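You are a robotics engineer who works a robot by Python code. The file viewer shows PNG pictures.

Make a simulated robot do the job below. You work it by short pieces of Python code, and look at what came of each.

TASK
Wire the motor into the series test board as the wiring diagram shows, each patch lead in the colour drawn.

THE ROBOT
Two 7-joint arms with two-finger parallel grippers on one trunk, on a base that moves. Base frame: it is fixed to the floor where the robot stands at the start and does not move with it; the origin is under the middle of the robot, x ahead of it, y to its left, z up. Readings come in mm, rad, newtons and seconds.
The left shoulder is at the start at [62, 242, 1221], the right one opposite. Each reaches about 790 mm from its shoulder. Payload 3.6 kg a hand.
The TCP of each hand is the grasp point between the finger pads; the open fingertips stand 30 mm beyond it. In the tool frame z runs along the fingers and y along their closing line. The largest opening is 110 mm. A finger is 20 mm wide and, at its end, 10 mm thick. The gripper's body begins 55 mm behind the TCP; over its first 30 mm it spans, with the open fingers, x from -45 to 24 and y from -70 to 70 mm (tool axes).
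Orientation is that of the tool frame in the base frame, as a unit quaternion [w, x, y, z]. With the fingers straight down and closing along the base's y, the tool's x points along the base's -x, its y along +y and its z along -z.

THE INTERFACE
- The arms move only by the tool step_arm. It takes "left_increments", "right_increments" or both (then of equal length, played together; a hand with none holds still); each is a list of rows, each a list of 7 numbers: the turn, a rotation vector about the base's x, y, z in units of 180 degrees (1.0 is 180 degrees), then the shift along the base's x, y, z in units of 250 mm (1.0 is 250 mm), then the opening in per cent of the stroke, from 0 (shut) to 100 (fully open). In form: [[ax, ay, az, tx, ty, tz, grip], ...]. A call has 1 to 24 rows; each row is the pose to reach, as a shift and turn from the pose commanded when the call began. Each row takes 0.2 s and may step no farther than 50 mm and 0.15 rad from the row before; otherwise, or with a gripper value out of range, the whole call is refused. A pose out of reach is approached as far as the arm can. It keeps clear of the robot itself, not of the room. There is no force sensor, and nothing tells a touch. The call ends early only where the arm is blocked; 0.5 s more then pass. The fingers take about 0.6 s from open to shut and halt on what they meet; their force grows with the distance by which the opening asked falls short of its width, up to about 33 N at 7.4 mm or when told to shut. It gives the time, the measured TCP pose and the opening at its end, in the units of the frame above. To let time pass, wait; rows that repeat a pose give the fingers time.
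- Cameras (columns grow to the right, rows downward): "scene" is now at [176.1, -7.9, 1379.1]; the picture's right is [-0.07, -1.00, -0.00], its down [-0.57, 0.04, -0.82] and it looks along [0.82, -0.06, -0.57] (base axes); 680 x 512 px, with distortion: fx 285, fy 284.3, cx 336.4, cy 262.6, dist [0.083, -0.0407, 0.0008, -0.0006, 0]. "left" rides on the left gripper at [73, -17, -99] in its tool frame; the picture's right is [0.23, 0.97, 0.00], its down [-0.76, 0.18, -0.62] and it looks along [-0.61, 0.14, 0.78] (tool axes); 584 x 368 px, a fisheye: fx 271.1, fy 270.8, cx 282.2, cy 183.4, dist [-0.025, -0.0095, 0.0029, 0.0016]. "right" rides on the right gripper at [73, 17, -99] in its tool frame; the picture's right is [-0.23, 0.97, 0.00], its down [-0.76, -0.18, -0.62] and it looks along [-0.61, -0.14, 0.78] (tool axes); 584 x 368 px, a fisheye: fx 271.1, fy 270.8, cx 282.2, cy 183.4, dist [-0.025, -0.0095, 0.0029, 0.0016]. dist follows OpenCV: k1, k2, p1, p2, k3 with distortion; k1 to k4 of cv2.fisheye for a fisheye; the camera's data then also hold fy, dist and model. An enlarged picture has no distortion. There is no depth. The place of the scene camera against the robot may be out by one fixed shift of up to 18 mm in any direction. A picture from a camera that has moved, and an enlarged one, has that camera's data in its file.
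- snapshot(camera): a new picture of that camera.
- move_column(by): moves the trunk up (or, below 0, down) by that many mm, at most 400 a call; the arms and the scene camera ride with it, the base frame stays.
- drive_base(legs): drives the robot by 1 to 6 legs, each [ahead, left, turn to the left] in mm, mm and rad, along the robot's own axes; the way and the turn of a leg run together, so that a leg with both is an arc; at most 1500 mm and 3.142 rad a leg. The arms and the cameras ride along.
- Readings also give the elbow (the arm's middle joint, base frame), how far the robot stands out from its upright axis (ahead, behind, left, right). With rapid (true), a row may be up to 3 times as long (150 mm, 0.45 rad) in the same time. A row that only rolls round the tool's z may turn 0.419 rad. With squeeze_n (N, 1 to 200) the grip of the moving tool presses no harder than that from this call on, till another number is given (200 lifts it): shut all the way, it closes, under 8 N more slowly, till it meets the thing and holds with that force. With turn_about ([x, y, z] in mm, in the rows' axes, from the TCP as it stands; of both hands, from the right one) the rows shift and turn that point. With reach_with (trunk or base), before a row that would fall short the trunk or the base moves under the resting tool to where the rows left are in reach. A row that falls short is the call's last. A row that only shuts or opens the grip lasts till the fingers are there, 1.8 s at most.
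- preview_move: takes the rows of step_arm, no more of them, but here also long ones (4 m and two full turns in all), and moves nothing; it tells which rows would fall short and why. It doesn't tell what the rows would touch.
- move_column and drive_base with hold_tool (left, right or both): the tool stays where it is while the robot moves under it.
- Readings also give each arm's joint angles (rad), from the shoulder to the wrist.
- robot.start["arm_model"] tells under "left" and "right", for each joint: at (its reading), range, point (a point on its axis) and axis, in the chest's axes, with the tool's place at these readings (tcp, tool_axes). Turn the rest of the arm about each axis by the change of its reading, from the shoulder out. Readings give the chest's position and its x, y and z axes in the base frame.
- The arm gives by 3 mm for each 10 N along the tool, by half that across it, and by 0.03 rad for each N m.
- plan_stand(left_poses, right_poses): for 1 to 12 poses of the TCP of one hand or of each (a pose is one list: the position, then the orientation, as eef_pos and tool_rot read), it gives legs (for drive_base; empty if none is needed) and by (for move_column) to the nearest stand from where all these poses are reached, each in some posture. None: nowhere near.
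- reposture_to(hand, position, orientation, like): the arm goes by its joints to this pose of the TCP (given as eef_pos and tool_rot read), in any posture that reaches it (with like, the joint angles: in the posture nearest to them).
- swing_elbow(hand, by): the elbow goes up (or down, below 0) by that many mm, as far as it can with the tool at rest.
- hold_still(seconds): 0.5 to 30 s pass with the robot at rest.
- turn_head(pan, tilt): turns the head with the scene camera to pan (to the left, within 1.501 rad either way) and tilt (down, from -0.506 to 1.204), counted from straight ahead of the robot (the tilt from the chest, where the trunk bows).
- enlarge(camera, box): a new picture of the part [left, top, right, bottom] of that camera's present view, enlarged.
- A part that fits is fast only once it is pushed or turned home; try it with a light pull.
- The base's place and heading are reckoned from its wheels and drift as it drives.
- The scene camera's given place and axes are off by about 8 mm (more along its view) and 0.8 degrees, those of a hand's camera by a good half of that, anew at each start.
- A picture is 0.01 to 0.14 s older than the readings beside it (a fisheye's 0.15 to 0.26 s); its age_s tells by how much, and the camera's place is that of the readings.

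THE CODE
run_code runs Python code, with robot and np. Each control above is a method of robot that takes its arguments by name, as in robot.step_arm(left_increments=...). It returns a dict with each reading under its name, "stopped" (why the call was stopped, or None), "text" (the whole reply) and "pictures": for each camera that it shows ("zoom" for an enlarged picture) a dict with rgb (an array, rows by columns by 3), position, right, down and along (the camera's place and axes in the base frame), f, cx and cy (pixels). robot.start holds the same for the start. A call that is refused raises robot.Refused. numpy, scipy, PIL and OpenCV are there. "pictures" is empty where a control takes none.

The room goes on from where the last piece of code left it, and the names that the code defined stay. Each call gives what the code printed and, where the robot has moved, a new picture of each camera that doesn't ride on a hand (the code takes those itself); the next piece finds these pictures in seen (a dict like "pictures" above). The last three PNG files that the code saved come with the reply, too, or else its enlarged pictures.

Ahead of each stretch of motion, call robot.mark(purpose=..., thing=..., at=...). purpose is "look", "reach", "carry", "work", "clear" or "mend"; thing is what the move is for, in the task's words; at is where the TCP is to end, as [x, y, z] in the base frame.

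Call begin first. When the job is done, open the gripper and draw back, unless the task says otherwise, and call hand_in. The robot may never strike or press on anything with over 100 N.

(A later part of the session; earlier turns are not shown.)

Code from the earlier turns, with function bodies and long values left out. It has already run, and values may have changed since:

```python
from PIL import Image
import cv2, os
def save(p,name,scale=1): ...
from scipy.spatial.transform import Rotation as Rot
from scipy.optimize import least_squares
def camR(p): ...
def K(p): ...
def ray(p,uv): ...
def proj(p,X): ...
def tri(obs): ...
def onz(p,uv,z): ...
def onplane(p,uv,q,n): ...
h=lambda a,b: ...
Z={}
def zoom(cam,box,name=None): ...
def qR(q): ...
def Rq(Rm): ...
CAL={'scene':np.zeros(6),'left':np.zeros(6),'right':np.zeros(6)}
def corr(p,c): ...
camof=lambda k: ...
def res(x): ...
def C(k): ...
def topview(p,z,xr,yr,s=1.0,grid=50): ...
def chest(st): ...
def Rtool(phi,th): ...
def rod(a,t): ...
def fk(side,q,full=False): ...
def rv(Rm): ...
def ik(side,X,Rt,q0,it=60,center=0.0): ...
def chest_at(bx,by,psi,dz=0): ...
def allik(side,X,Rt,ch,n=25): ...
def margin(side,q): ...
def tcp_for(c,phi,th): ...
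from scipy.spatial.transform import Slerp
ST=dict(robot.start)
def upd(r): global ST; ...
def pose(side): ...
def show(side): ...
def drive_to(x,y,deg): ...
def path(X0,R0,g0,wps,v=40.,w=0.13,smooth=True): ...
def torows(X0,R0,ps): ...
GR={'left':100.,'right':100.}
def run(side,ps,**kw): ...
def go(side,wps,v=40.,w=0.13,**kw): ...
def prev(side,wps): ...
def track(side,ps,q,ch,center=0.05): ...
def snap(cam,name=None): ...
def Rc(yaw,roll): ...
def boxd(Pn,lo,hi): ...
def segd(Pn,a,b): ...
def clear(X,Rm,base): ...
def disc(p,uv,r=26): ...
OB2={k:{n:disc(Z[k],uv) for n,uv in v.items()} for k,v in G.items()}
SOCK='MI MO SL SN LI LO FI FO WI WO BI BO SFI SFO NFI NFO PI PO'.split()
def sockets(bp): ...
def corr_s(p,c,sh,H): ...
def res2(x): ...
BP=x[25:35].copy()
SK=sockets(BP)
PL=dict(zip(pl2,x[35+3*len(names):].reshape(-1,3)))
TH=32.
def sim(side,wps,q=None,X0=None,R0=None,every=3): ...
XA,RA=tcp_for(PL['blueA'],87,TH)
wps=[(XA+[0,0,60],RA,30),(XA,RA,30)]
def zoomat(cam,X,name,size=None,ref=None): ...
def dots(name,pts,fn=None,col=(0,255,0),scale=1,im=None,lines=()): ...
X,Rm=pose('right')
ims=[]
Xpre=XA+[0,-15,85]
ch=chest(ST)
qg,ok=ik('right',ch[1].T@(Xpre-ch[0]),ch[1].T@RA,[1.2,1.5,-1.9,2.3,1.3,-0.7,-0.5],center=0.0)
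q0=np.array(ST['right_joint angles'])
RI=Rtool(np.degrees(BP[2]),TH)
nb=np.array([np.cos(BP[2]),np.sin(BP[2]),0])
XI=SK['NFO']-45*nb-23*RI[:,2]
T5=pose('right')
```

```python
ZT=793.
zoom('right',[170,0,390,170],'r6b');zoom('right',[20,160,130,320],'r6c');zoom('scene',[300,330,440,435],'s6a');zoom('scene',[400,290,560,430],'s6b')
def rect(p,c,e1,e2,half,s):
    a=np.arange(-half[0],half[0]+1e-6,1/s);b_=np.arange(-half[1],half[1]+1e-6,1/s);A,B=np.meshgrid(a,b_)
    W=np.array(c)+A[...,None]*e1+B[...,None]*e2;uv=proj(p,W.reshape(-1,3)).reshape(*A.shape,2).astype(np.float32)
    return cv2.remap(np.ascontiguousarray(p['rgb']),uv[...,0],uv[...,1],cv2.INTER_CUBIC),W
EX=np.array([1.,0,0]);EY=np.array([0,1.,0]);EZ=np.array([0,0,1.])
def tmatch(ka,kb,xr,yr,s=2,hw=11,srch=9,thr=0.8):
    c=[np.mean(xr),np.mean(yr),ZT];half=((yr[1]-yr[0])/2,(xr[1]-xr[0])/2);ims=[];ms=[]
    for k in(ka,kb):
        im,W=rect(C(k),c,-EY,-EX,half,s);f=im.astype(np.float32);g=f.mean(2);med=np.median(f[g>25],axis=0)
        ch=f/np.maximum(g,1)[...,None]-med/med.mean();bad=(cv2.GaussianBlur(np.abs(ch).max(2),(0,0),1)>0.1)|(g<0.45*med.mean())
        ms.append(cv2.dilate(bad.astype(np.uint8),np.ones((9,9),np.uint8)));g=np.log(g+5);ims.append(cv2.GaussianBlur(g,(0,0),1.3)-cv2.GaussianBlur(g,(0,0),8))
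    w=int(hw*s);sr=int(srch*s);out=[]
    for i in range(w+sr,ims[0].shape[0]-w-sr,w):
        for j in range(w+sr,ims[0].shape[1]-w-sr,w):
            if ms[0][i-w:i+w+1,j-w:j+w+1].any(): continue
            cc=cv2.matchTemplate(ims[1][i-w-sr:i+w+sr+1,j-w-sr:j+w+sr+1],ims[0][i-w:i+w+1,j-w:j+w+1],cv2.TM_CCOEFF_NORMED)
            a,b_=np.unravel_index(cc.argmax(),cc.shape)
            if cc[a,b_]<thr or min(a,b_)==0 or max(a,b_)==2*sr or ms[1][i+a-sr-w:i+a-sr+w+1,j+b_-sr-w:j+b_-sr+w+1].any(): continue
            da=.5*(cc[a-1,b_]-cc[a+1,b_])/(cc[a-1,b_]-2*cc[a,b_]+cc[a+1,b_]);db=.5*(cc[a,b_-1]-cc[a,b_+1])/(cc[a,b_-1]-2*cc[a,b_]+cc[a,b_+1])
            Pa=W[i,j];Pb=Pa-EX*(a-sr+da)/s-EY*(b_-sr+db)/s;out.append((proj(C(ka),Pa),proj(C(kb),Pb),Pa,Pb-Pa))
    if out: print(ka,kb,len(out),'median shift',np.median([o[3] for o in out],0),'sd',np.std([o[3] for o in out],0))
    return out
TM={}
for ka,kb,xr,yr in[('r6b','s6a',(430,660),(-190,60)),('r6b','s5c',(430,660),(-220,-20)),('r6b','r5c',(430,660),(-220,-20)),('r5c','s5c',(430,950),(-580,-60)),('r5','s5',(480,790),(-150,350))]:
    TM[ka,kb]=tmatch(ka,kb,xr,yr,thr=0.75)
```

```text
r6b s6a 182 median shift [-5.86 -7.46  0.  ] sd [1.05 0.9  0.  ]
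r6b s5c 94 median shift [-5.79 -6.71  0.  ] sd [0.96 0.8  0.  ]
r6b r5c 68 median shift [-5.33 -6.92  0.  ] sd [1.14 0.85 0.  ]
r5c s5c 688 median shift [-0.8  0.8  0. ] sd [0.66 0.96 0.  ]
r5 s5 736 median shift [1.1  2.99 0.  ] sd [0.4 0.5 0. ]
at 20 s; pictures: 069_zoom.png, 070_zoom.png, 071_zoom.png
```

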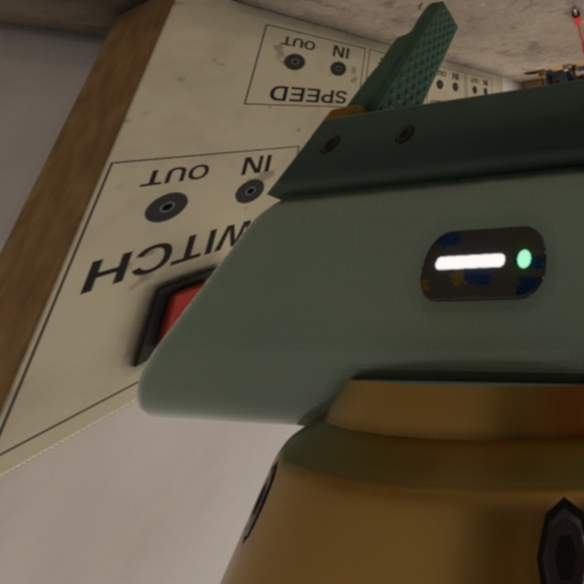

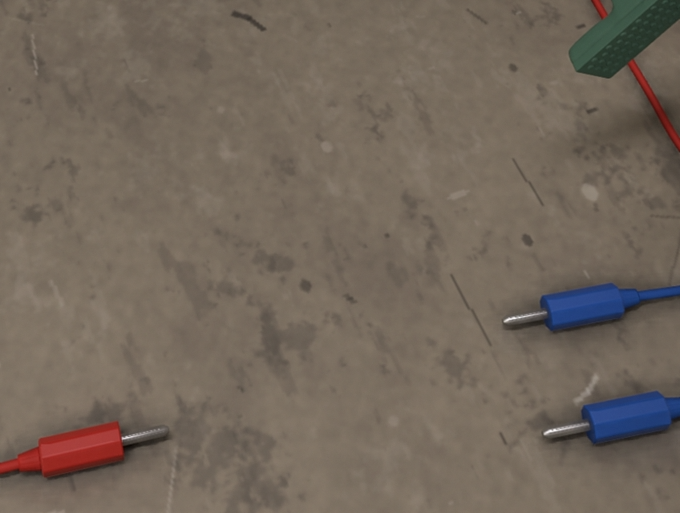

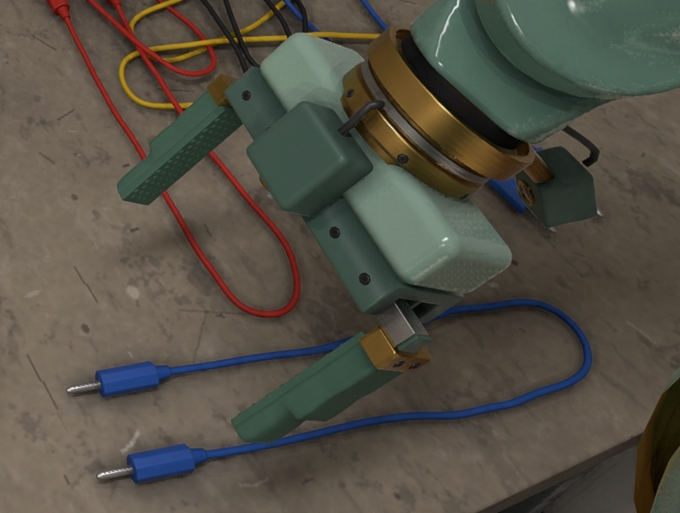

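```python
import re
stopof=lambda k:int(re.match(r'[a-z](\d+)',k).group(1))
TOOL={5:T5,6:pose('right')}
SO=[(k,n,np.array(uv),0.5) for k in('s5a','s5b','r5a','r5b') for n,uv in OB2[k].items()]
for n,uv,r in[('PO',(294,62),16),('PI',(338,69),14),('WO',(166,207),28),('WI',(249,191),22)]:
    SO.append(('r6c',n,np.array(disc(Z['r6c'],uv,r)),0.7))
TP=[('r5f1',[10,55,30],(203,199),5),('r5f1',[-10,55,30],(204,361),5),('r5f2',[10,-55,30],(281,178),5),('r5f2',[-10,-55,30],(357,318),5),
    ('s6a',[-10,-55,30],(576,69),2),('s6a',[10,-55,30],(607,79),2)]
def pre(k,uv):
    o,d=ray(Z[k],uv);return camR(Z[k]).T@d
TPAIR=[]
def addpairs(key,ms,n=30):
    idx=np.linspace(0,len(ms)-1,min(n,len(ms))).astype(int)
    TPAIR.append((key[0],key[1],np.array([pre(key[0],ms[i][0]) for i in idx]),np.array([pre(key[1],ms[i][1]) for i in idx])))
for key,ms in TM.items(): addpairs(key,ms)
PERT={}
def BA(verbose=True,pn=(0.3,0.0015)):
    global BP,ZT,SK
    stops=sorted({stopof(k) for k in [o[0] for o in SO]+[t[i] for t in TPAIR for i in(0,1)] if k[0]=='r'})
    def cams(x):
        cache={}
        def cc(k,pert=True):
            if (k,pert) in cache: return cache[k,pert]
            p=corr(Z[k],x[0:6] if k[0]=='s' else x[6:12])
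            if k[0]=='r' and pert:
                e=x[23+6*stops.index(stopof(k)):][:6];T=TOOL[stopof(k)][0];Re=Rot.from_rotvec(e[3:]).as_matrix()
                p['position']=T+e[:3]+Re@(p['position']-T);p['right'],p['down'],p['along']=(Re@camR(p)).T
            cache[k,pert]=p;return p
        return cc
    def f(x):
        cc=cams(x);zt=x[12];W=sockets(x[13:23]);o=[]
        for k,n,uv,s in SO: o.append((proj(cc(k),W[n])-uv)/s)
        for k,t,uv,s in TP:
            T,Rm=TOOL[stopof(k)];o.append((proj(cc(k,False),T+Rm@t)-uv)/s)
        for ka,kb,da,db in TPAIR:
            Q=[]
            for k,d in((ka,da),(kb,db)):
                p=cc(k);D=d@camR(p).T;Q.append(p['position']+D*((zt-p['position'][2])/D[:,2])[:,None])
            o.append(((Q[0]-Q[1])[:,:2]/0.4).ravel())
        o+=[x[0:3]/12,x[3:6]/0.01,x[6:9]/3,x[9:12]/0.005,(x[23:].reshape(-1,6)/np.repeat(pn,3)).ravel()]
        return np.concatenate(o)
    x0=np.r_[CAL['scene'],CAL['right'],ZT,BP,np.concatenate([PERT.get(s,np.zeros(6)) for s in stops])]
    s=least_squares(f,x0,x_scale='jac',loss='soft_l1',f_scale=2,max_nfev=20);x=s.x
    sd=np.sqrt(np.diag(np.linalg.inv(s.jac.T@s.jac)))
    CAL['scene']=x[0:6].copy();CAL['right']=x[6:12].copy();ZT=x[12];BP=x[13:23].copy();SK=sockets(BP)
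    for i,st in enumerate(stops): PERT[st]=x[23+6*i:29+6*i].copy()
    if verbose:
        print('rms %.2f'%np.sqrt(np.mean(s.fun**2)),'ZT %.2f +- %.2f'%(ZT,sd[12]),'\nscene',x[:3],np.degrees(x[3:6]),'\nright',x[6:9],np.degrees(x[9:12]),'sd',sd[6:9],np.degrees(sd[9:12]),'\nboard',BP,'yaw %.2f'%np.degrees(BP[2]),'sd',sd[13:18])
        for st in stops[-4:]: print(st,PERT[st][:3],np.degrees(PERT[st][3:]))
    return s
s=BA();print(s.fun[2*len(SO)-8:2*len(SO)+2*len(TP)])
```

```text
rms 1.42 ZT 798.27 +- 0.51 
scene [-10.48  13.81   5.24] [-0.13 -0.62 -0.26] 
right [ 3.84 -0.28  4.56] [-0.18  0.06 -0.1 ] sd [0.47 0.35 0.56] [0.07 0.15 0.11] 
board [799.58 127.74   0.09 967.7  848.04 109.69  43.75 109.7   43.76  -0.2 ] yaw 5.07 sd [0.9  0.83 0.   0.48 0.55]
5 [ 0.2  -0.18  0.  ] [-0.05 -0.    0.01]
6 [-0.29  0.17 -0.03] [0.04 0.03 0.02]
[ 0.23  0.28 -0.04  0.44 -0.48 -0.14 -0.8   0.45  0.56 -0.62  0.32  0.22 -1.31 -0.48 -0.06  0.37 -0.98  1.01  1.22 -0.25]
at 20 s; pictures: none, as the robot has not moved
```

```python
i=2*len(SO)+2*len(TP)
for ka,kb,da,db in TPAIR:
    r=s.fun[i:i+2*len(da)].reshape(-1,2)*0.4;i+=2*len(da);print(ka,kb,r.mean(0),r.std(0))
for j,(k,n,uv,sg) in enumerate(SO): print(k,n,s.fun[2*j:2*j+2]*sg,end='; ')
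print()
for k in('s5','s6','s5c','s6a','r5','r5c','r6','r6b'): print(k,[np.round(Z[k][a],4).tolist() for a in('position','along','right')],Z[k]['f'],Z[k]['cx'],Z[k]['cy'])
```

```text
r6b s6a [0.22 0.04] [0.13 0.12]
r6b s5c [0.11 0.22] [0.11 0.08]
r6b r5c [-0.32 -0.31] [0.17 0.18]
r5c s5c [0.03 0.08] [0.29 0.26]
r5 s5 [-1.04 -1.24] [0.47 0.51]
s5a MI [ 0.15 -0.46]; s5a MO [-0.16 -0.45]; s5a SL [-0.49 -0.5 ]; s5a SN [-0.74 -0.43]; s5a LI [-0.82 -0.5 ]; s5a BI [-0.28 -0.46]; s5a BO [-0.45 -0.44]; s5a SFI [-0.54 -0.43]; s5b LI [-0.82 -0.48]; s5b LO [-0.96 -0.45]; s5b FI [-0.97 -0.52]; s5b FO [-0.93 -0.54]; s5b WI [-0.83 -0.76]; s5b WO [-0.82 -0.68]; s5b SFI [-0.53 -0.38]; s5b SFO [-0.63 -0.33]; s5b NFI [-0.68 -0.35]; s5b NFO [-0.7  -0.38]; s5b PI [-0.64 -0.41]; s5b PO [-0.68 -0.35]; r5a PO [-0.28 -0.27]; r5a PI [-0.38 -0.37]; r5a NFO [-0.37 -0.54]; r5a NFI [-0.46 -0.66]; r5a WO [-0.32 -0.41]; r5a WI [-0.48 -0.38]; r5a FO [-0.32 -0.86]; r5a FI [-0.25 -0.9 ]; r5a LO [-0.32 -1.12]; r5b NFI [-0.3  -0.76]; r5b SFO [-0.36 -0.91]; r5b SFI [-0.53 -1.02]; r5b BO [-0.53 -1.19]; r5b LO [-0.17 -1.25]; r5b LI [-0.36 -1.41]; r5b SN [-0.41 -1.7 ]; r5b SL [-0.54 -1.76]; r6c PO [0.16 0.2 ]; r6c PI [-0.03  0.31]; r6c WO [-0.33 -0.09]; r6c WI [-0.56  0.31]; 
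s5 [[323.4, 90.7, 1366.6], [0.7231, -0.2015, -0.6607], [-0.2681, -0.9634, 0.0004]] 285.0 336.4 262.6
s6 [[322.8, 90.4, 1368.4], [0.7231, -0.2015, -0.6607], [-0.2682, -0.9634, 0.0003]] 285.0 336.4 262.6
s5c [[323.4, 90.7, 1366.6], [0.7231, -0.2015, -0.6607], [-0.2681, -0.9634, 0.0004]] 745.0 1.9 85.1
s6a [[322.8, 90.4, 1368.4], [0.7231, -0.2015, -0.6607], [-0.2682, -0.9634, 0.0003]] 1399.9 177.6 -320.6
r5 [[480.6, -56.0, 1379.1], [0.6072, 0.1356, -0.783], [-0.2158, 0.9765, 0.0019]] 271.1 282.2 183.4
r5c [[480.6, -56.0, 1379.1], [0.6072, 0.1356, -0.783], [-0.2158, 0.9765, 0.0019]] 503.6 597.4 560.6
r6 [[497.3, -258.5, 948.5], [0.1932, 0.9197, -0.3418], [-0.9621, 0.246, 0.1181]] 271.1 282.2 183.4
r6b [[497.3, -258.5, 948.5], [0.1932, 0.9197, -0.3418], [-0.9621, 0.246, 0.1181]] 546.4 298.7 549.9
at 20 s; pictures: none, as the robot has not moved
```

```python
for ka,kb,xr,yr in[('s5','s5c',(430,950),(-580,-60)),('r5','r5c',(480,950),(-580,-60)),('r6','r6b',(450,660),(-190,60))]:
    ms=tmatch(ka,kb,xr,yr,thr=0.7)
    print('  px shift in raw',np.median([proj(C(ka),m[2]+m[3])-m[0] for m in ms],0))
TPAIR[:]=[t for t in TPAIR if t[0]!='r5']
s=BA();print(s.fun[2*len(SO)-8:2*len(SO)+2*len(TP)])
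```

```text
s5 s5c 449 median shift [-0.92 -0.26  0.  ] sd [0.7  0.54 0.  ]
  px shift in raw [0.35 0.32]
r5 r5c 359 median shift [0.78 0.99 0.  ] sd [1.45 0.89 0.  ]
  px shift in raw [0.37 0.37]
r6 r6b 213 median shift [-0.17  1.06  0.  ] sd [0.22 0.38 0.  ]
  px shift in raw [0.51 0.46]
rms 0.41 ZT 798.28 +- 0.51 
scene [-13.1   12.35   4.87] [-0.18 -0.34 -0.15] 
right [ 4.34 -0.5   4.05] [-0.25 -0.12 -0.01] sd [0.47 0.35 0.55] [0.08 0.15 0.11] 
board [800.4  126.85   0.08 968.1  848.25 109.8   43.81 109.82  43.84  -0.05] yaw 4.85 sd [0.89 0.82 0.   0.47 0.55]
5 [ 0.07 -0.04  0.02] [-0.08  0.04  0.01]
6 [-0.21  0.08 -0.1 ] [0.1  0.04 0.01]
[ 0.56  0.45  0.32  0.5   1.17  0.37  0.53  0.72  0.01 -0.45 -0.07  0.27 -0.95 -0.08  0.3   0.58 -1.1   1.46  0.99  0.1 ]
at 20 s; pictures: none, as the robot has not moved
```

```python
def fixpic(p):
    if not p.get('fixed'): p['cx']-=0.5;p['cy']-=0.5;p['fixed']=True
    return p
for k in Z: fixpic(Z[k])
def zoom(cam,box,name=None):
    p=fixpic(robot.enlarge(camera=cam,box=[int(round(b)) for b in box])['pictures']['zoom'])
    if name: Z[name]=p;TOOL[stopof(name)]=pose('right')
    return p
def snap(cam,name=None):
    p=fixpic(robot.snapshot(camera=cam)['pictures'][cam])
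    if name: Z[name]=p;TOOL[stopof(name)]=pose('right')
    return p
TPAIR.clear()
for ka,kb,xr,yr in[('r6b','s6a',(430,660),(-190,60)),('r6b','r5c',(430,660),(-220,-20)),('r5c','s5c',(430,950),(-580,-60))]: addpairs((ka,kb),tmatch(ka,kb,xr,yr,thr=0.75))
_sockets=sockets
def sockets(bp):
    x0,y0,yaw,zu=bp[:4];e=np.array([np.sin(yaw),-np.cos(yaw),0]);o={}
    for i,n in enumerate(SOCK):
        if i<10: u=(i//2-2)*bp[5]+(i%2-.5)*bp[6];z=zu
        else: j=i-10;u=(j//2-1.5)*bp[7]+(j%2-.5)*bp[8]+bp[9];z=bp[4]
        o[n]=np.array([x0,y0,z])+u*e
    return o
s=BA()
def Rplug(phi,pitch=0):
    return rod([0,0,1],np.radians(phi))@rod([0,1,0],-np.radians(pitch))
def octv(D,k,roll=0): a=np.radians(22.5+45*k+roll);r=D/2/np.cos(np.radians(22.5));return np.array([0,r*np.cos(a),r*np.sin(a)])
obs=[(1,0,(345,439)),(1,1,(327,462)),(1,2,(297,468)),(1,3,(274,454)),(-1,1,(286,319)),(-1,2,(258,322)),(-1,3,(229,314)),(-1,4,(228,283)),(-1,7,(305,267))]
def f(x):
    Rp=Rplug(x[2]);c=np.array([x[0],x[1],ZT+x[3]/2])
    return np.concatenate([proj(C('r6a'),c+Rp@(octv(x[3],k)+[sg*x[4]/2,0,0]))-uv for sg,k,uv in obs])
r=least_squares(f,[520,-117,88,13,32]);print(r.x,r.fun)
c=np.array([r.x[0],r.x[1],ZT+r.x[3]/2]);u=Rplug(r.x[2])[:,0]
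for k,uv in[('s6a',(503,322)),('s6a',(546,315)),('s6a',(620,300)),('s6a',(638,297)),('r6a',(327,508))]: print(k,Rplug(r.x[2]).T@(onz(C(k),uv,c[2])-c))
```

```text
r6b s6a 185 median shift [-0.59 -0.13  0.  ] sd [0.18 0.09 0.  ]
r6b r5c 56 median shift [0.2  1.13 0.  ] sd [0.14 0.13 0.  ]
r5c s5c 688 median shift [-1.02 -1.41  0.  ] sd [0.43 0.51 0.  ]
rms 1.38 ZT 798.13 +- 0.52 
scene [-13.35  13.14   4.87] [-0.07 -0.35 -0.13] 
right [ 4.28 -0.64  4.08] [-0.25 -0.19  0.01] sd [0.47 0.35 0.55] [0.07 0.15 0.11] 
board [800.91 126.78   0.08 967.82 848.02 109.92  43.88 109.9   43.88   0.  ] yaw 4.83 sd [0.9  0.83 0.   0.48 0.56]
5 [-0.08 -0.18  0.05] [-0.06  0.02  0.02]
6 [-0.08  0.19 -0.14] [ 0.06  0.04 -0.02]
[ 521.79 -114.08   84.87   11.63   29.44] [-0.74  0.93 -0.81 -1.01  0.34 -0.84  1.01  0.87  2.61 -2.38 -2.88  2.29  0.54 -2.71 -1.29  2.72  1.18  0.17]
s6a [32.68  0.68  0.  ]
s6a [15.12  1.04  0.  ]
s6a [-15.89   0.57   0.  ]
s6a [-23.4    0.69   0.  ]
r6a [33.04 -0.11  0.  ]
at 20 s; pictures: none, as the robot has not moved
```

```python
def resid(s):
    i=2*len(SO)+2*len(TP)
    for ka,kb,da,db in TPAIR:
        r=s.fun[i:i+2*len(da)].reshape(-1,2)*0.4;i+=2*len(da);print(ka,kb,r.mean(0),r.std(0),np.abs(r).max())
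    for k in sorted({o[0] for o in SO}):
        r=np.array([s.fun[2*j:2*j+2]*o[3] for j,o in enumerate(SO) if o[0]==k]);print(k,r.mean(0),r.std(0))
    print(s.fun[2*len(SO):2*len(SO)+2*len(TP)])
resid(s)
```

```text
r6b s6a [-0.01 -0.04] [0.05 0.05] 0.1311431351292356
r6b r5c [0.01 0.04] [0.1  0.06] 0.24164408344159938
r5c s5c [0.24 0.23] [1.31 1.03] 7.290242566244842
r5a [-0.09  0.07] [0.06 0.09]
r5b [ 0.1  -0.01] [0.05 0.07]
r6c [ 0.11 -0.08] [0.15 0.12]
s5a [ 0.03 -0.05] [0.06 0.03]
s5b [0.01 0.06] [0.04 0.06]
[ 0.32 -0.34  0.24  0.37 -0.64  0.17  0.61  0.79 -0.82  1.6   1.27  0.25]
at 20 s; pictures: none, as the robot has not moved
```

```python
def addpairs(key,ms,n=30):
    if len(ms)<5: return
    Pm=np.array([np.r_[m[2][:2],1] for m in ms]);D=np.array([m[3][:2] for m in ms]);keep=np.linalg.norm(D-np.median(D,0),axis=1)<2.5
    for _ in range(3):
        e=np.linalg.norm(D-Pm@np.linalg.lstsq(Pm[keep],D[keep],rcond=None)[0],axis=1);keep=e<max(3*np.median(e[keep]),0.15)
    ms=[m for m,k in zip(ms,keep) if k];idx=np.linspace(0,len(ms)-1,min(n,len(ms))).astype(int)
    TPAIR.append((key[0],key[1],np.array([pre(key[0],ms[i][0]) for i in idx]),np.array([pre(key[1],ms[i][1]) for i in idx])))
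TPAIR.pop();addpairs(('r5c','s5c'),tmatch('r5c','s5c',(430,950),(-580,-60),thr=0.75))
s=BA()
def plugmodel(c,Rp,roll=0):
    T=lambda v:c+Rp@np.array(v,float);L=[]
    for sg in(-15,15): L.append([T(octv(12,k,roll)+[sg,0,0]) for k in range(9)])
    for k in range(8): L.append([T(octv(12,k,roll)+[sg,0,0]) for sg in(-15,15)])
    L.append([T([15,2,0]),T([31,2,0]),T([33,0,0]),T([31,-2,0]),T([15,-2,0])]);L.append([T([31,0,2]),T([33,0,0]),T([31,0,-2])])
    return L
def f(x):
    Rp=Rplug(x[2]);c=np.array([x[0],x[1],ZT+6])
    return np.concatenate([proj(C('r6a'),c+Rp@(octv(12,k)+[sg*15,0,0]))-uv for sg,k,uv in obs[:7]]+[proj(C('r6a'),c+Rp@[32.5,0,0])-(327,508)])
r=least_squares(f,[520,-117,88]);print(r.x,r.fun)
cA=np.array([r.x[0],r.x[1],ZT+6]);phiA=r.x[2]
def grasp_pose(c,phi,th=TH,up=0.3): Rt=Rtool(phi,th);return np.array(c,float)-30*Rt[:,2]+[0,0,up],Rt
XA,RA=grasp_pose(cA,phiA);print(XA)
robot.mark(purpose="reach",thing="blue patch lead",at=XA.round().tolist())
go('right',[(XA+[0,0,16],RA,26)],v=22)
snap('right','r7');snap('scene','s7')
zoomat('right',cA,'r7a',ref=Z['r7']);zoom('right',[200,50,380,230],'r7b')
Image.fromarray(np.hstack([dots('r7a',[],lines=plugmodel(cA,Rplug(phiA))),Z['r7b']['rgb']])).save('a.png')
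```

```text
r5c s5c 697 median shift [ 0.14 -0.81  0.  ] sd [0.36 0.54 0.  ]
rms 0.29 ZT 798.13 +- 0.52 
scene [-13.32  13.07   4.87] [-0.08 -0.34 -0.14] 
right [ 4.33 -0.63  4.04] [-0.24 -0.2   0.  ] sd [0.47 0.35 0.55] [0.07 0.15 0.11] 
board [800.82 126.7    0.08 967.93 848.14 109.9   43.86 109.87  43.87   0.02] yaw 4.83 sd [0.9  0.83 0.   0.48 0.55]
5 [-0.08 -0.15  0.06] [-0.06  0.02  0.02]
6 [-0.08  0.17 -0.15] [ 0.05  0.04 -0.02]
[ 521.73 -114.25   84.79] [ 0.77  2.54  0.13  1.24  0.36  1.57  0.33  2.85  3.16 -3.01 -3.5   1.88 -0.96 -3.59  0.06 -1.76]
[ 520.29 -130.08  829.87]
right t 21.5 tcp [ 521.3 -129.6  848.6] yaw 85.2 tilt 32.2 roll 0.0 w 29.0 q [0.98, 1.75, -1.9, 2.24, 1.54, -0.27, -0.74] elbow [432.6, -394.8, 1234.7] chest [200.1, 109.2, 1225.3]
at 21 s; pictures: scene, a.png
```

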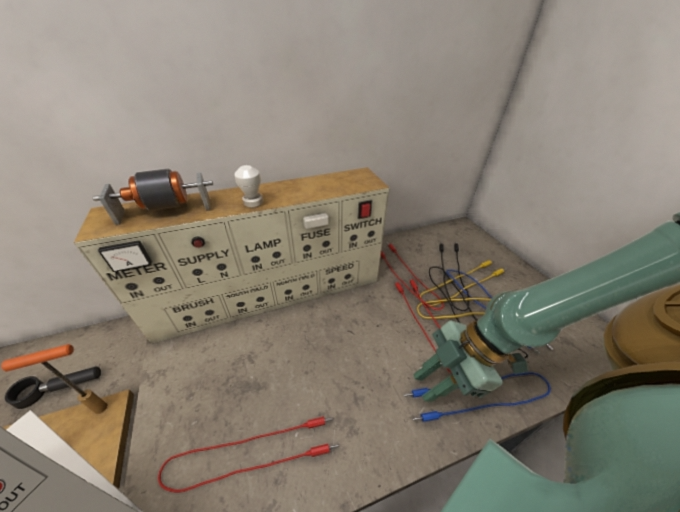

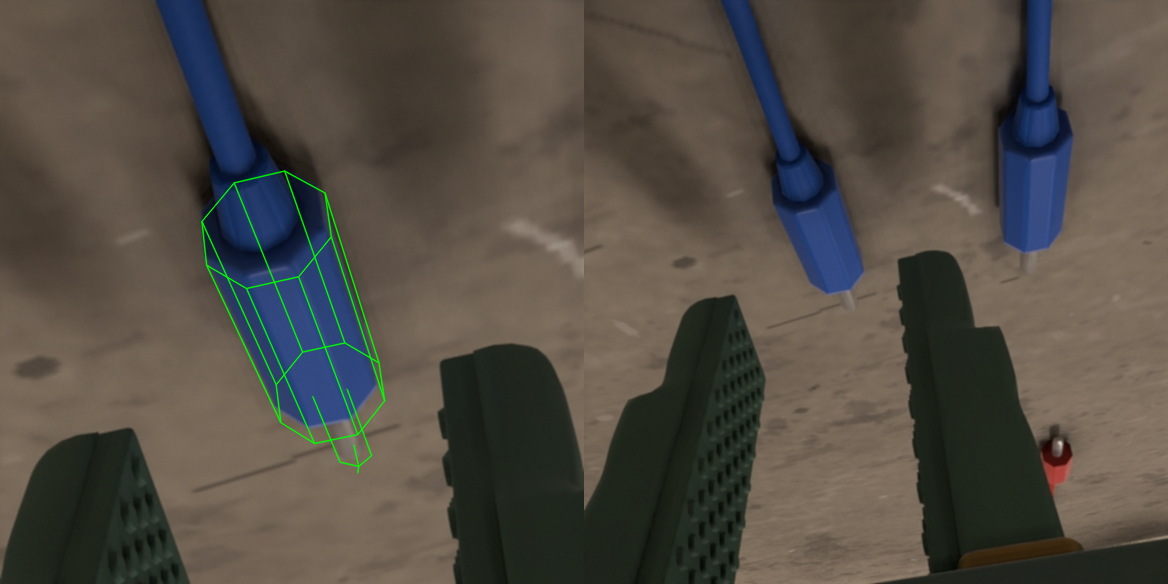

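```python
zoom('right',[110,0,400,200],'r7c')
for ka,kb,xr,yr in[('r7c','r6b',(440,640),(-200,0)),('r7c','s6a',(440,640),(-200,0))]: addpairs((ka,kb),tmatch(ka,kb,xr,yr,hw=8,srch=6,thr=0.75))
s=BA();resid(s)
s=BA(pn=(1.0,0.003));resid(s)
ch=chest(ST);x_,R_=fk('right',ST['right_joint angles']);print(ch[0]+ch[1]@x_,pose('right')[0],np.degrees(rv(ch[1]@R_@pose('right')[1].T)))
for st in(5,6,7):
    T,Rm=TOOL[st];p=Z['r%d'%st];print(Rm.T@(p['position']-T),(Rm.T@camR(p)).round(4).tolist())
```

```text
r7c r6b 110 median shift [1.18 3.   0.  ] sd [2.09 1.39 0.  ]
r7c s6a 114 median shift [2.28 2.34 0.  ] sd [0.98 1.29 0.  ]
rms 0.55 ZT 796.28 +- 0.82 
scene [-14.02  13.22   3.27] [-0.05 -0.37 -0.1 ] 
right [ 4.37 -0.42  2.84] [-0.27 -0.17 -0.  ] sd [0.47 0.33 0.61] [0.06 0.14 0.09] 
board [802.55 128.05   0.08 967.1  846.78 110.5   44.1  110.46  44.1   -0.03] yaw 4.80 sd [0.93 0.86 0.   0.63 0.79]
5 [ 0.05 -0.02  0.03] [-0.03 -0.02 -0.01]
6 [ 0.23  0.71 -1.98] [ 0.02  0.01 -0.08]
7 [-0.54 -1.5   1.12] [-0.01  0.01  0.08]
r6b s6a [-0.   -0.04] [0.04 0.04] 0.11999117998492181
r6b r5c [0.01 0.04] [0.09 0.06] 0.2212659850563341
r5c s5c [0.02 0.01] [0.09 0.07] 0.23298803267414314
r7c r6b [0.03 0.01] [0.18 0.12] 0.40285414886693616
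r7c s6a [-0.    0.02] [0.11 0.09] 0.2523336928563822
r5a [-0.09  0.05] [0.06 0.08]
r5b [ 0.02 -0.04] [0.05 0.05]
r6c [0.19 0.06] [0.14 0.12]
s5a [-0.02 -0.03] [0.08 0.03]
s5b [-0.01  0.03] [0.07 0.05]
[-0.76 -0.14 -0.77  0.26  0.07 -0.1   1.13  0.32 -0.15  1.11  1.89 -0.24]
rms 0.31 ZT 796.79 +- 1.08 
scene [-13.49  13.28   3.68] [-0.08 -0.39 -0.15] 
right [ 4.16 -0.37  3.12] [-0.24 -0.11 -0.03] sd [0.55 0.39 0.65] [0.1  0.18 0.12] 
board [801.56 127.79   0.08 967.25 847.08 110.29  44.02 110.26  44.02  -0.03] yaw 4.86 sd [1.38 1.16 0.   0.81 1.01]
5 [-0.1  -0.06 -0.15] [-0.06 -0.02 -0.02]
6 [-0.1   0.67 -1.71] [ 0.07  0.01 -0.1 ]
7 [-0.98 -1.74  1.7 ] [-0.01  0.01  0.07]
r6b s6a [-0.01 -0.03] [0.03 0.03] 0.12229898768018188
r6b r5c [0.01 0.04] [0.09 0.05] 0.25973595123031146
r5c s5c [0.01 0.01] [0.09 0.07] 0.23840690928233244
r7c r6b [-0. -0.] [0.14 0.11] 0.33959249946690306
r7c s6a [0.01 0.01] [0.1  0.09] 0.21393182968373026
r5a [-0.1   0.05] [0.06 0.08]
r5b [ 0.03 -0.04] [0.05 0.07]
r6c [0.16 0.05] [0.14 0.09]
s5a [-0.01 -0.04] [0.07 0.02]
s5b [-0.02  0.04] [0.06 0.06]
[-0.45 -0.16 -0.52  0.31 -0.07 -0.15  1.    0.35 -0.51  1.01  1.55 -0.32]
[ 519.72 -129.63  848.63] [ 521.3 -129.6  848.6] [-0.06  0.02  0.03]
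[ 72.37  16.52 -97.65] [[-0.2282, -0.7608, -0.6076], [0.9737, -0.1797, -0.141], [-0.0019, -0.6237, 0.7818]]
[  73.2    16.16 -100.36] [[-0.2257, -0.7627, -0.606], [0.9743, -0.1766, -0.1406], [0.0002, -0.6221, 0.7829]]
[ 73.03  16.32 -98.62] [[-0.2279, -0.7617, -0.6064], [0.9736, -0.1783, -0.1419], [-0.0, -0.6228, 0.7824]]
at 21 s; pictures: 078_zoom.png
```

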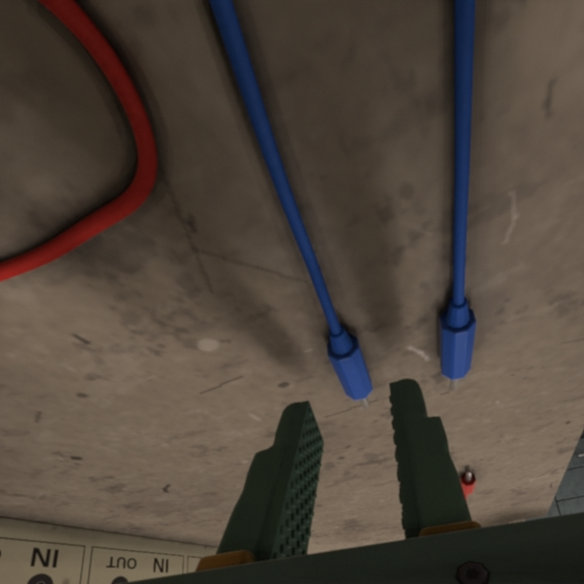

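```python
def shift(a,b_,box):
    l,t,r,bt=box;g=lambda p:cv2.cvtColor(p['rgb'][t:bt,l:r],cv2.COLOR_RGB2GRAY).astype(np.float32)
    Wm=np.eye(2,3,dtype=np.float32);cv2.findTransformECC(g(Z[a]),g(Z[b_]),Wm,cv2.MOTION_TRANSLATION);return Wm[:,2]
for k in('s6','s7'): print(k,Z[k]['position'],shift('s5',k,(90,200,360,340)),shift('s5',k,(150,390,350,500)))
zoom('scene',[90,215,260,345],'s7a');print(shift('s5a','s7a',(20,20,660,490)))
```

```text
s6 [ 322.8   90.4 1368.4] [0.02 0.52] [0.01 0.02]
s7 [ 322.8   90.3 1368.4] [0.02 0.54] [0.02 0.05]
[0.41 2.06]
at 21 s; pictures: 079_zoom.png
```

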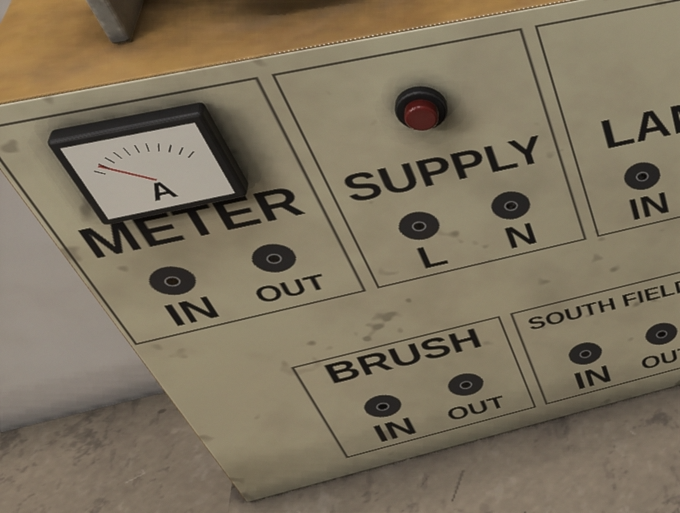

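```python
zoom('right',[200,50,380,230],'r7d');print(shift('r7b','r7d',(20,20,300,280)),Z['r7b']['position'],Z['r7d']['position'],Z['r7b']['age_s'],Z['r7d']['age_s'])
MOUNT_R=Rot.from_matrix(np.mean([TOOL[st][1].T@camR(Z['r%d'%st]) for st in(5,6,7)],0)).as_matrix();MOUNT_T=np.array([73,17,-99.])
for st in(5,6,7):
    p=Z['r%d'%st];T,Rm=TOOL[st];Rc_=camR(p)@MOUNT_R.T;print(T,p['position']-Rm@MOUNT_T,np.degrees(rv(Rc_@Rm.T)))
print(ST['text'])
```

```text
[-0.02 -0.01] [ 495.5 -242.2  893.1] [ 495.5 -242.2  893.1] 0.236 0.236
[ 552.8  -39.6 1281.3] [ 553.57  -39.76 1279.95] [ 0.09 -0.04 -0.06]
[ 520.  -144.3  902.3] [ 520.79 -145.24  903.35] [-0.07 -0.07  0.06]
[ 521.3 -129.6  848.6] [ 522.   -129.48  848.26] [-0.01 -0.   -0.05]
t: 21.5
left_eef_pos: [333.0, 467.9, 1226.1]
left_tool_rot: [0.099, 0.92, -0.376, -0.043]
left_width: 2.8
left_joint angles: [2.414, 1.093, -1.747, 2.096, -1.691, 2.339, -0.997]
left_elbow: [115.7, 629.5, 1330.0]
right_eef_pos: [521.3, -129.6, 848.6]
right_tool_rot: [0.204, -0.65, 0.707, 0.188]
right_width: 29.0
right_joint angles: [0.979, 1.752, -1.901, 2.243, 1.539, -0.269, -0.74]
right_elbow: [432.6, -394.8, 1234.7]
right joints allow a turn about the tool's z of: [3.665, -2.269]
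trunk travel left (down, up): [-336.0, 427.0]
robot x, y, heading: [163.9, 94.1, 0.447]
stands out: [410.0, 319.0, 573.0, 619.0]
chest position: [200.1, 109.2, 1225.3]
chest axes: [[0.8954, 0.43, -0.1159], [-0.4329, 0.9015, 0.0], [0.1045, 0.0502, 0.9933]]
head pan, tilt: [-0.719, 0.721]
at 21 s; pictures: 080_zoom.png
```

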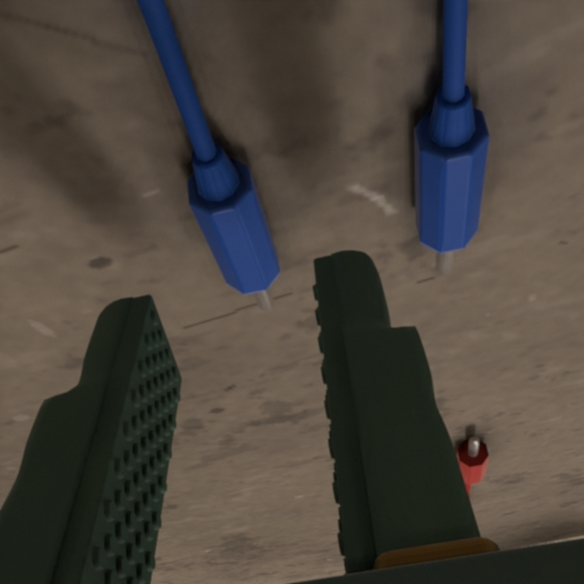

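```python
upd(robot.hold_still(seconds=0.5));show('right')
snap('right','r8');zoom('right',[200,50,380,230],'r8b');zoom('right',[110,0,400,200],'r8c')
print(shift('r7b','r8b',(20,20,300,280)),Z['r7b']['position'],Z['r8b']['position'])
os.remove('a.png');Image.fromarray(cv2.absdiff(Z['r7b']['rgb'],Z['r8b']['rgb'])[:200,:200]*4).save('a.png')
```

```text
right t 22.0 tcp [ 521.5 -129.8  849. ] yaw 85.2 tilt 32.0 roll 0.0 w 29.0 q [0.98, 1.75, -1.9, 2.24, 1.54, -0.27, -0.74] elbow [432.4, -391.5, 1236.7] chest [200.1, 109.2, 1225.3]
[ 4.22 16.54] [ 495.5 -242.2  893.1] [ 495.6 -242.3  893.6]
at 22 s; pictures: scene, a.png
```

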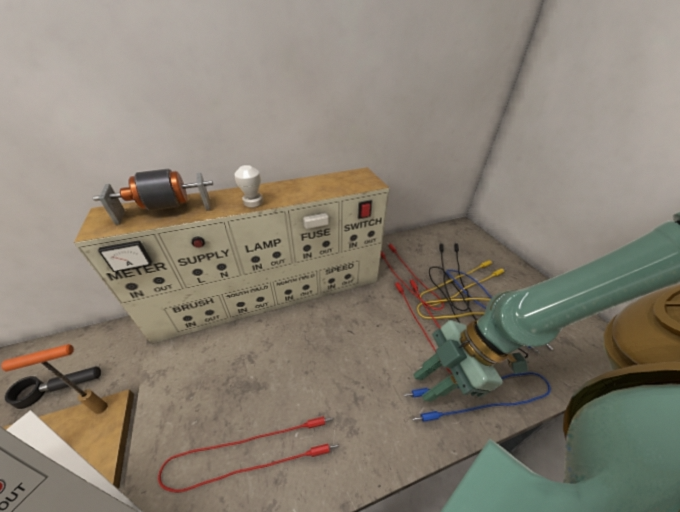

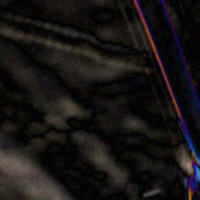

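```python
PERT={};PRI={5:0.5,6:1.5,7:4.}
def tool0(k):
    p=Z[k];T,Rm=TOOL[stopof(k)];R2=camR(p)@MOUNT_R.T;Rm=Rot.from_matrix(np.array([Rm,R2])).mean().as_matrix()
    return 0.35*T+0.65*(p['position']-Rm@MOUNT_T),Rm
_t0={}
def toolest(k,e=None):
    st=stopof(k)
    if st not in _t0: _t0[st]=tool0(k)
    T,Rm=_t0[st];e=PERT.get(st,np.zeros(6)) if e is None else e
    return T+e[:3],cv2.Rodrigues(np.array(e[3:],float))[0]@Rm
def camat(p,T,Rm,c):
    q=dict(p);q['position']=T+Rm@MOUNT_T;q['right'],q['down'],q['along']=(Rm@MOUNT_R).T;return corr(q,c)
def C(k):
    if k[0]=='r' and stopof(k)>=5: return camat(Z[k],*toolest(k),CAL['right'])
    return corr(Z[k],CAL[camof(k)])
def Ct(k): return camat(Z[k],np.zeros(3),np.eye(3),CAL['right'])   # camera in the tool frame
def pre(k,uv):
    p=dict(Z[k]);p['right'],p['down'],p['along']=np.eye(3);return ray(p,uv)[1]
def BA(verbose=True):
    global BP,ZT,SK
    stops=sorted({stopof(k) for k in [o[0] for o in SO]+[t[i] for t in TPAIR for i in(0,1)] if k[0]=='r'})
    pri=np.array([[PRI.get(st,0.6)]*3+[0.0025*PRI.get(st,0.6)]*3 for st in stops])
    def f(x):
        cache={}
        def cc(k):
            if k not in cache: cache[k]=corr(Z[k],x[0:6]) if k[0]=='s' else camat(Z[k],*toolest(k,x[23+6*stops.index(stopof(k)):][:6]),x[6:12])
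            return cache[k]
        zt=x[12];W=sockets(x[13:23]);o=[]
        for k,n,uv,s in SO: o.append((proj(cc(k),W[n])-uv)/s)
        for k,t,uv,s in TP:
            if k[0]=='r': o.append((proj(camat(Z[k],np.zeros(3),np.eye(3),x[6:12]),t)-uv)/s)
            else: T,Rm=toolest('r%d'%stopof(k),x[23+6*stops.index(stopof(k)):][:6]);o.append((proj(cc(k),T+Rm@t)-uv)/s)
        for ka,kb,da,db in TPAIR:
            Q=[]
            for k,d in((ka,da),(kb,db)):
                p=cc(k);D=d@camR(p).T;Q.append(p['position']+D*((zt-p['position'][2])/D[:,2])[:,None])
            o.append(((Q[0]-Q[1])[:,:2]/0.4).ravel())
        o+=[x[0:3]/12,x[3:6]/0.01,x[6:9]/3,x[9:12]/0.005,(x[23:].reshape(-1,6)/pri).ravel(),[(x[18]-110)/0.1,(x[20]-110)/0.1]]
        return np.concatenate(o)
    x0=np.r_[CAL['scene'],CAL['right'],ZT,BP,np.concatenate([PERT.get(s,np.zeros(6)) for s in stops])]
    s=least_squares(f,x0,x_scale='jac',loss='soft_l1',f_scale=2,max_nfev=20);x=s.x
    sd=np.sqrt(np.diag(np.linalg.inv(s.jac.T@s.jac)))
    CAL['scene']=x[0:6].copy();CAL['right']=x[6:12].copy();ZT=x[12];BP=x[13:23].copy();SK=sockets(BP)
    for i,st in enumerate(stops): PERT[st]=x[23+6*i:29+6*i].copy()
    if verbose:
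        print('rms %.2f'%np.sqrt(np.mean(s.fun**2)),'ZT %.2f +- %.2f'%(ZT,sd[12]),'\nscene',x[:3],np.degrees(x[3:6]),'\nright',x[6:9],np.degrees(x[9:12]),'sd',sd[6:9],np.degrees(sd[9:12]),'\nboard',BP,'yaw %.2f'%np.degrees(BP[2]),'sd',sd[13:18])
        for st in stops[-4:]: print(st,PERT[st][:3],np.degrees(PERT[st][3:]))
    return s
TPAIR[:]=[t for t in TPAIR if t[0]!='r7c']
for ka,kb,xr,yr in[('r8c','r6b',(440,640),(-200,0)),('r8c','s6a',(440,640),(-200,0))]: addpairs((ka,kb),tmatch(ka,kb,xr,yr,hw=8,srch=6,thr=0.75))
s=BA();resid(s)
zoomat('right',cA,'r8a',ref=Z['r8'])
r=least_squares(f,[520,-117,88]);cA=np.array([r.x[0],r.x[1],ZT+6]);phiA=r.x[2];print(r.x,toolest('r8')[0])
T,Rm=toolest('r8')
im=dots('r8a',[T+Rm@[a,b_*14.5,30] for a in(-10,10) for b_ in(-1,1)],lines=plugmodel(cA,Rplug(phiA)))
Image.fromarray(np.hstack([im,Z['r8a']['rgb']])).save('a.png')
```

```text
r8c r6b 93 median shift [-2.01 -4.05  0.  ] sd [1.3  0.89 0.  ]
r8c s6a 88 median shift [-3.55 -4.3   0.  ] sd [0.69 0.79 0.  ]
rms 0.28 ZT 799.16 +- 0.63 
scene [-13.09  12.24   4.03] [-0.09 -0.44 -0.17] 
right [ 3.96 -0.39  3.88] [-0.24 -0.11 -0.04] sd [0.45 0.34 0.48] [0.07 0.14 0.11] 
board [800.85 127.66   0.09 968.96 849.16 109.96  43.88 109.95  43.88  -0.06] yaw 4.89 sd [0.83 0.9  0.   0.62 0.67]
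5 [0.1  0.13 0.4 ] [ 0.01 -0.03 -0.01]
6 [0.22 0.64 0.7 ] [ 0.04 -0.01 -0.03]
8 [-0.17 -0.33 -0.72] [-0.04 -0.01  0.01]
r6b s6a [ 0. -0.] [0.04 0.03] 0.09948052157351128
r6b r5c [-0.    0.05] [0.09 0.05] 0.26074054305996697
r5c s5c [0.01 0.02] [0.09 0.07] 0.2482930265599066
r8c r6b [-0.    0.04] [0.1  0.08] 0.24051081554547693
r8c s6a [ 0.01 -0.03] [0.07 0.08] 0.2336545533187433
r5a [-0.11  0.05] [0.06 0.07]
r5b [ 0.04 -0.01] [0.06 0.06]
r6c [ 0.04 -0.02] [0.11 0.09]
s5a [-0.03 -0.01] [0.1  0.03]
s5b [-0.01  0.05] [0.09 0.06]
[-0.97  0.19 -1.02  0.48  0.48 -0.4   1.38  0.01 -0.47  0.72  1.62 -0.59]
[ 521.83 -113.55   84.8 ] [ 521.75 -130.06  847.96]
at 22 s; pictures: a.png
```

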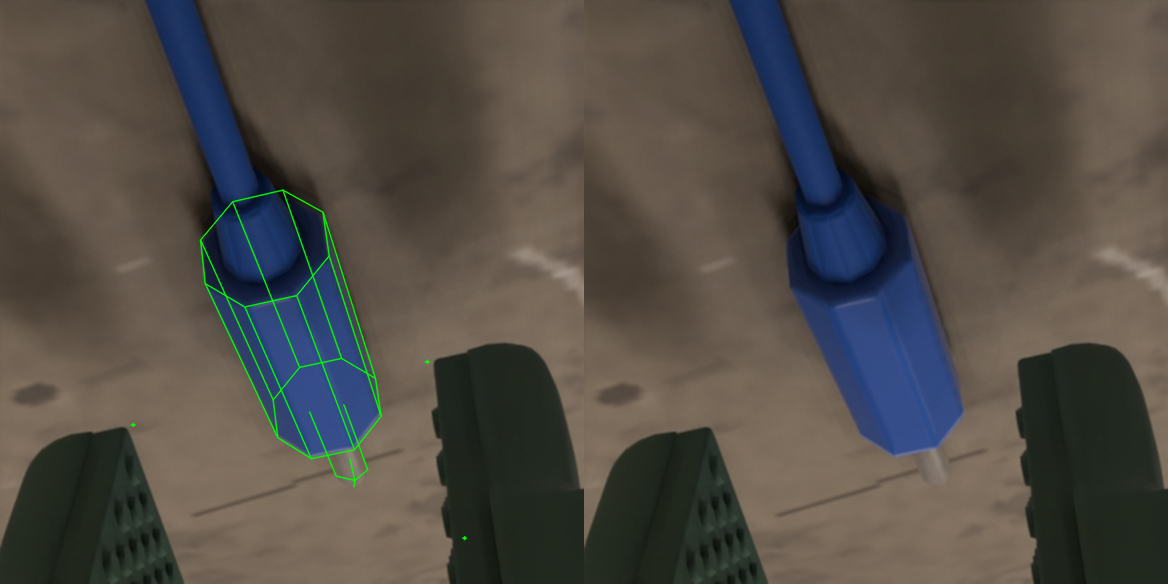

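```python
TP=[(k,[t[0],np.sign(t[1])*55.7,t[2]],uv,sg) for k,t,uv,sg in TP]+[('r8a',[10,15.2,30],(434,360),3),('r8a',[10,-15.2,30],(125,427),3)]
s=BA();print(s.fun[2*len(SO):2*len(SO)+2*len(TP)])
r=least_squares(f,[520,-117,88]);cA=np.array([r.x[0],r.x[1],ZT+6]);phiA=r.x[2]
def ease(n):
    st=np.ones(n)
    if n>=4: st[0]=0.6;st[-2]=0.6;st[-1]=0.15
    elif n==3: st[:]=[0.8,0.8,0.2]
    elif n==2: st[:]=[1,0.25]
    return st
def path(X0,R0,g0,wps,v=40.,w=0.13):
    Xs=[np.array(X0,float)];Rs=[R0];gs=[g0];ts=[0.]
    for wp in wps:
        X,Rm,g=wp[:3];vv=wp[3] if len(wp)>3 else v
        Rm=Rs[-1] if Rm is None else Rm;g=gs[-1] if g is None else g
        dt=max(np.linalg.norm(np.array(X)-Xs[-1])/vv,np.linalg.norm(rv(Rm@Rs[-1].T))/w,0.05)
        Xs.append(np.array(X,float));Rs.append(Rm);gs.append(g);ts.append(ts[-1]+dt)
    Tt=ts[-1];sl=Slerp(ts,Rot.from_matrix(np.array(Rs)));Xs=np.array(Xs);n=1
    while ease(n).sum()<Tt: n+=1
    st=ease(n);tt=np.minimum(np.cumsum(st)/st.sum()*Tt,Tt)
    return [(np.array([np.interp(t,ts,Xs[:,i]) for i in range(3)]),sl(t).as_matrix(),float(np.interp(t,ts,gs))) for t in tt]
CUR=toolest('r8')   # believed pose of the right tool, in the frame of the fit
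def runr(ps,**kw):
    global CUR
    X0,R0=CUR;k=int(np.ceil(len(ps)/24));m=int(np.ceil(len(ps)/k))
    for i in range(0,len(ps),m):
        part=ps[i:i+m]
        r=upd(robot.step_arm(right_increments=torows(X0,R0,part),**kw));X0,R0,GR['right']=part[-1]
        if r.get('stopped'): X0,R0=pose('right');break
    CUR=(X0,R0);show('right');print('   reading - aim',pose('right')[0]-X0,np.degrees(rv(pose('right')[1]@R0.T)));return r
def gor(wps,v=40.,w=0.13,then=None,**kw):
    ps=path(*CUR,GR['right'],wps,v,w)
    if then is not None: ps.append((ps[-1][0],ps[-1][1],then))
    return runr(ps,**kw)
XA,RA=grasp_pose(cA,phiA);print(XA,CUR[0])
gor([(XA,RA,22)],v=7,then=0)
snap('right','r9');zoomat('right',cA,'r9a',ref=Z['r9']);zoomat('scene',cA,'s9a')
Image.fromarray(np.hstack([dots('r9a',[],lines=plugmodel(cA,Rplug(phiA))),Z['r9a']['rgb']])).save('a.png');save(Z['s9a'],'b.png')
```

```text
rms 0.26 ZT 799.43 +- 0.59 
scene [-12.83  12.05   3.53] [-0.09 -0.45 -0.19] 
right [ 3.96 -0.28  3.29] [-0.24 -0.1  -0.06] sd [0.35 0.26 0.45] [0.07 0.13 0.1 ] 
board [800.61 127.58   0.09 969.33 849.49 109.98  43.9  109.97  43.89  -0.04] yaw 4.93 sd [0.82 0.87 0.   0.59 0.65]
5 [0.16 0.02 0.38] [-0.   -0.04 -0.01]
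6 [0.14 0.79 0.76] [ 0.04 -0.   -0.03]
8 [-0.25 -0.19 -0.69] [-0.03  0.    0.01]
[-0.06  0.09 -0.2   0.28 -0.31 -0.22  0.57  0.06 -1.42  0.19  0.67 -1.11 -0.15  0.04  0.49 -0.36]
[ 520.2  -129.67  831.17] [ 521.67 -129.91  847.99]
right t 24.1 tcp [ 519.2 -129.2  830.8] yaw 84.7 tilt 32.1 roll 0.1 w 10.9 q [0.97, 1.7, -1.94, 2.2, 1.42, -0.21, -0.66] elbow [442.2, -391.3, 1225.5] chest [200.0, 109.2, 1225.3]
   reading - aim [-1.    0.47 -0.37] [ 0.15  0.08 -0.12]
at 24 s; pictures: scene, a.png, b.png
```

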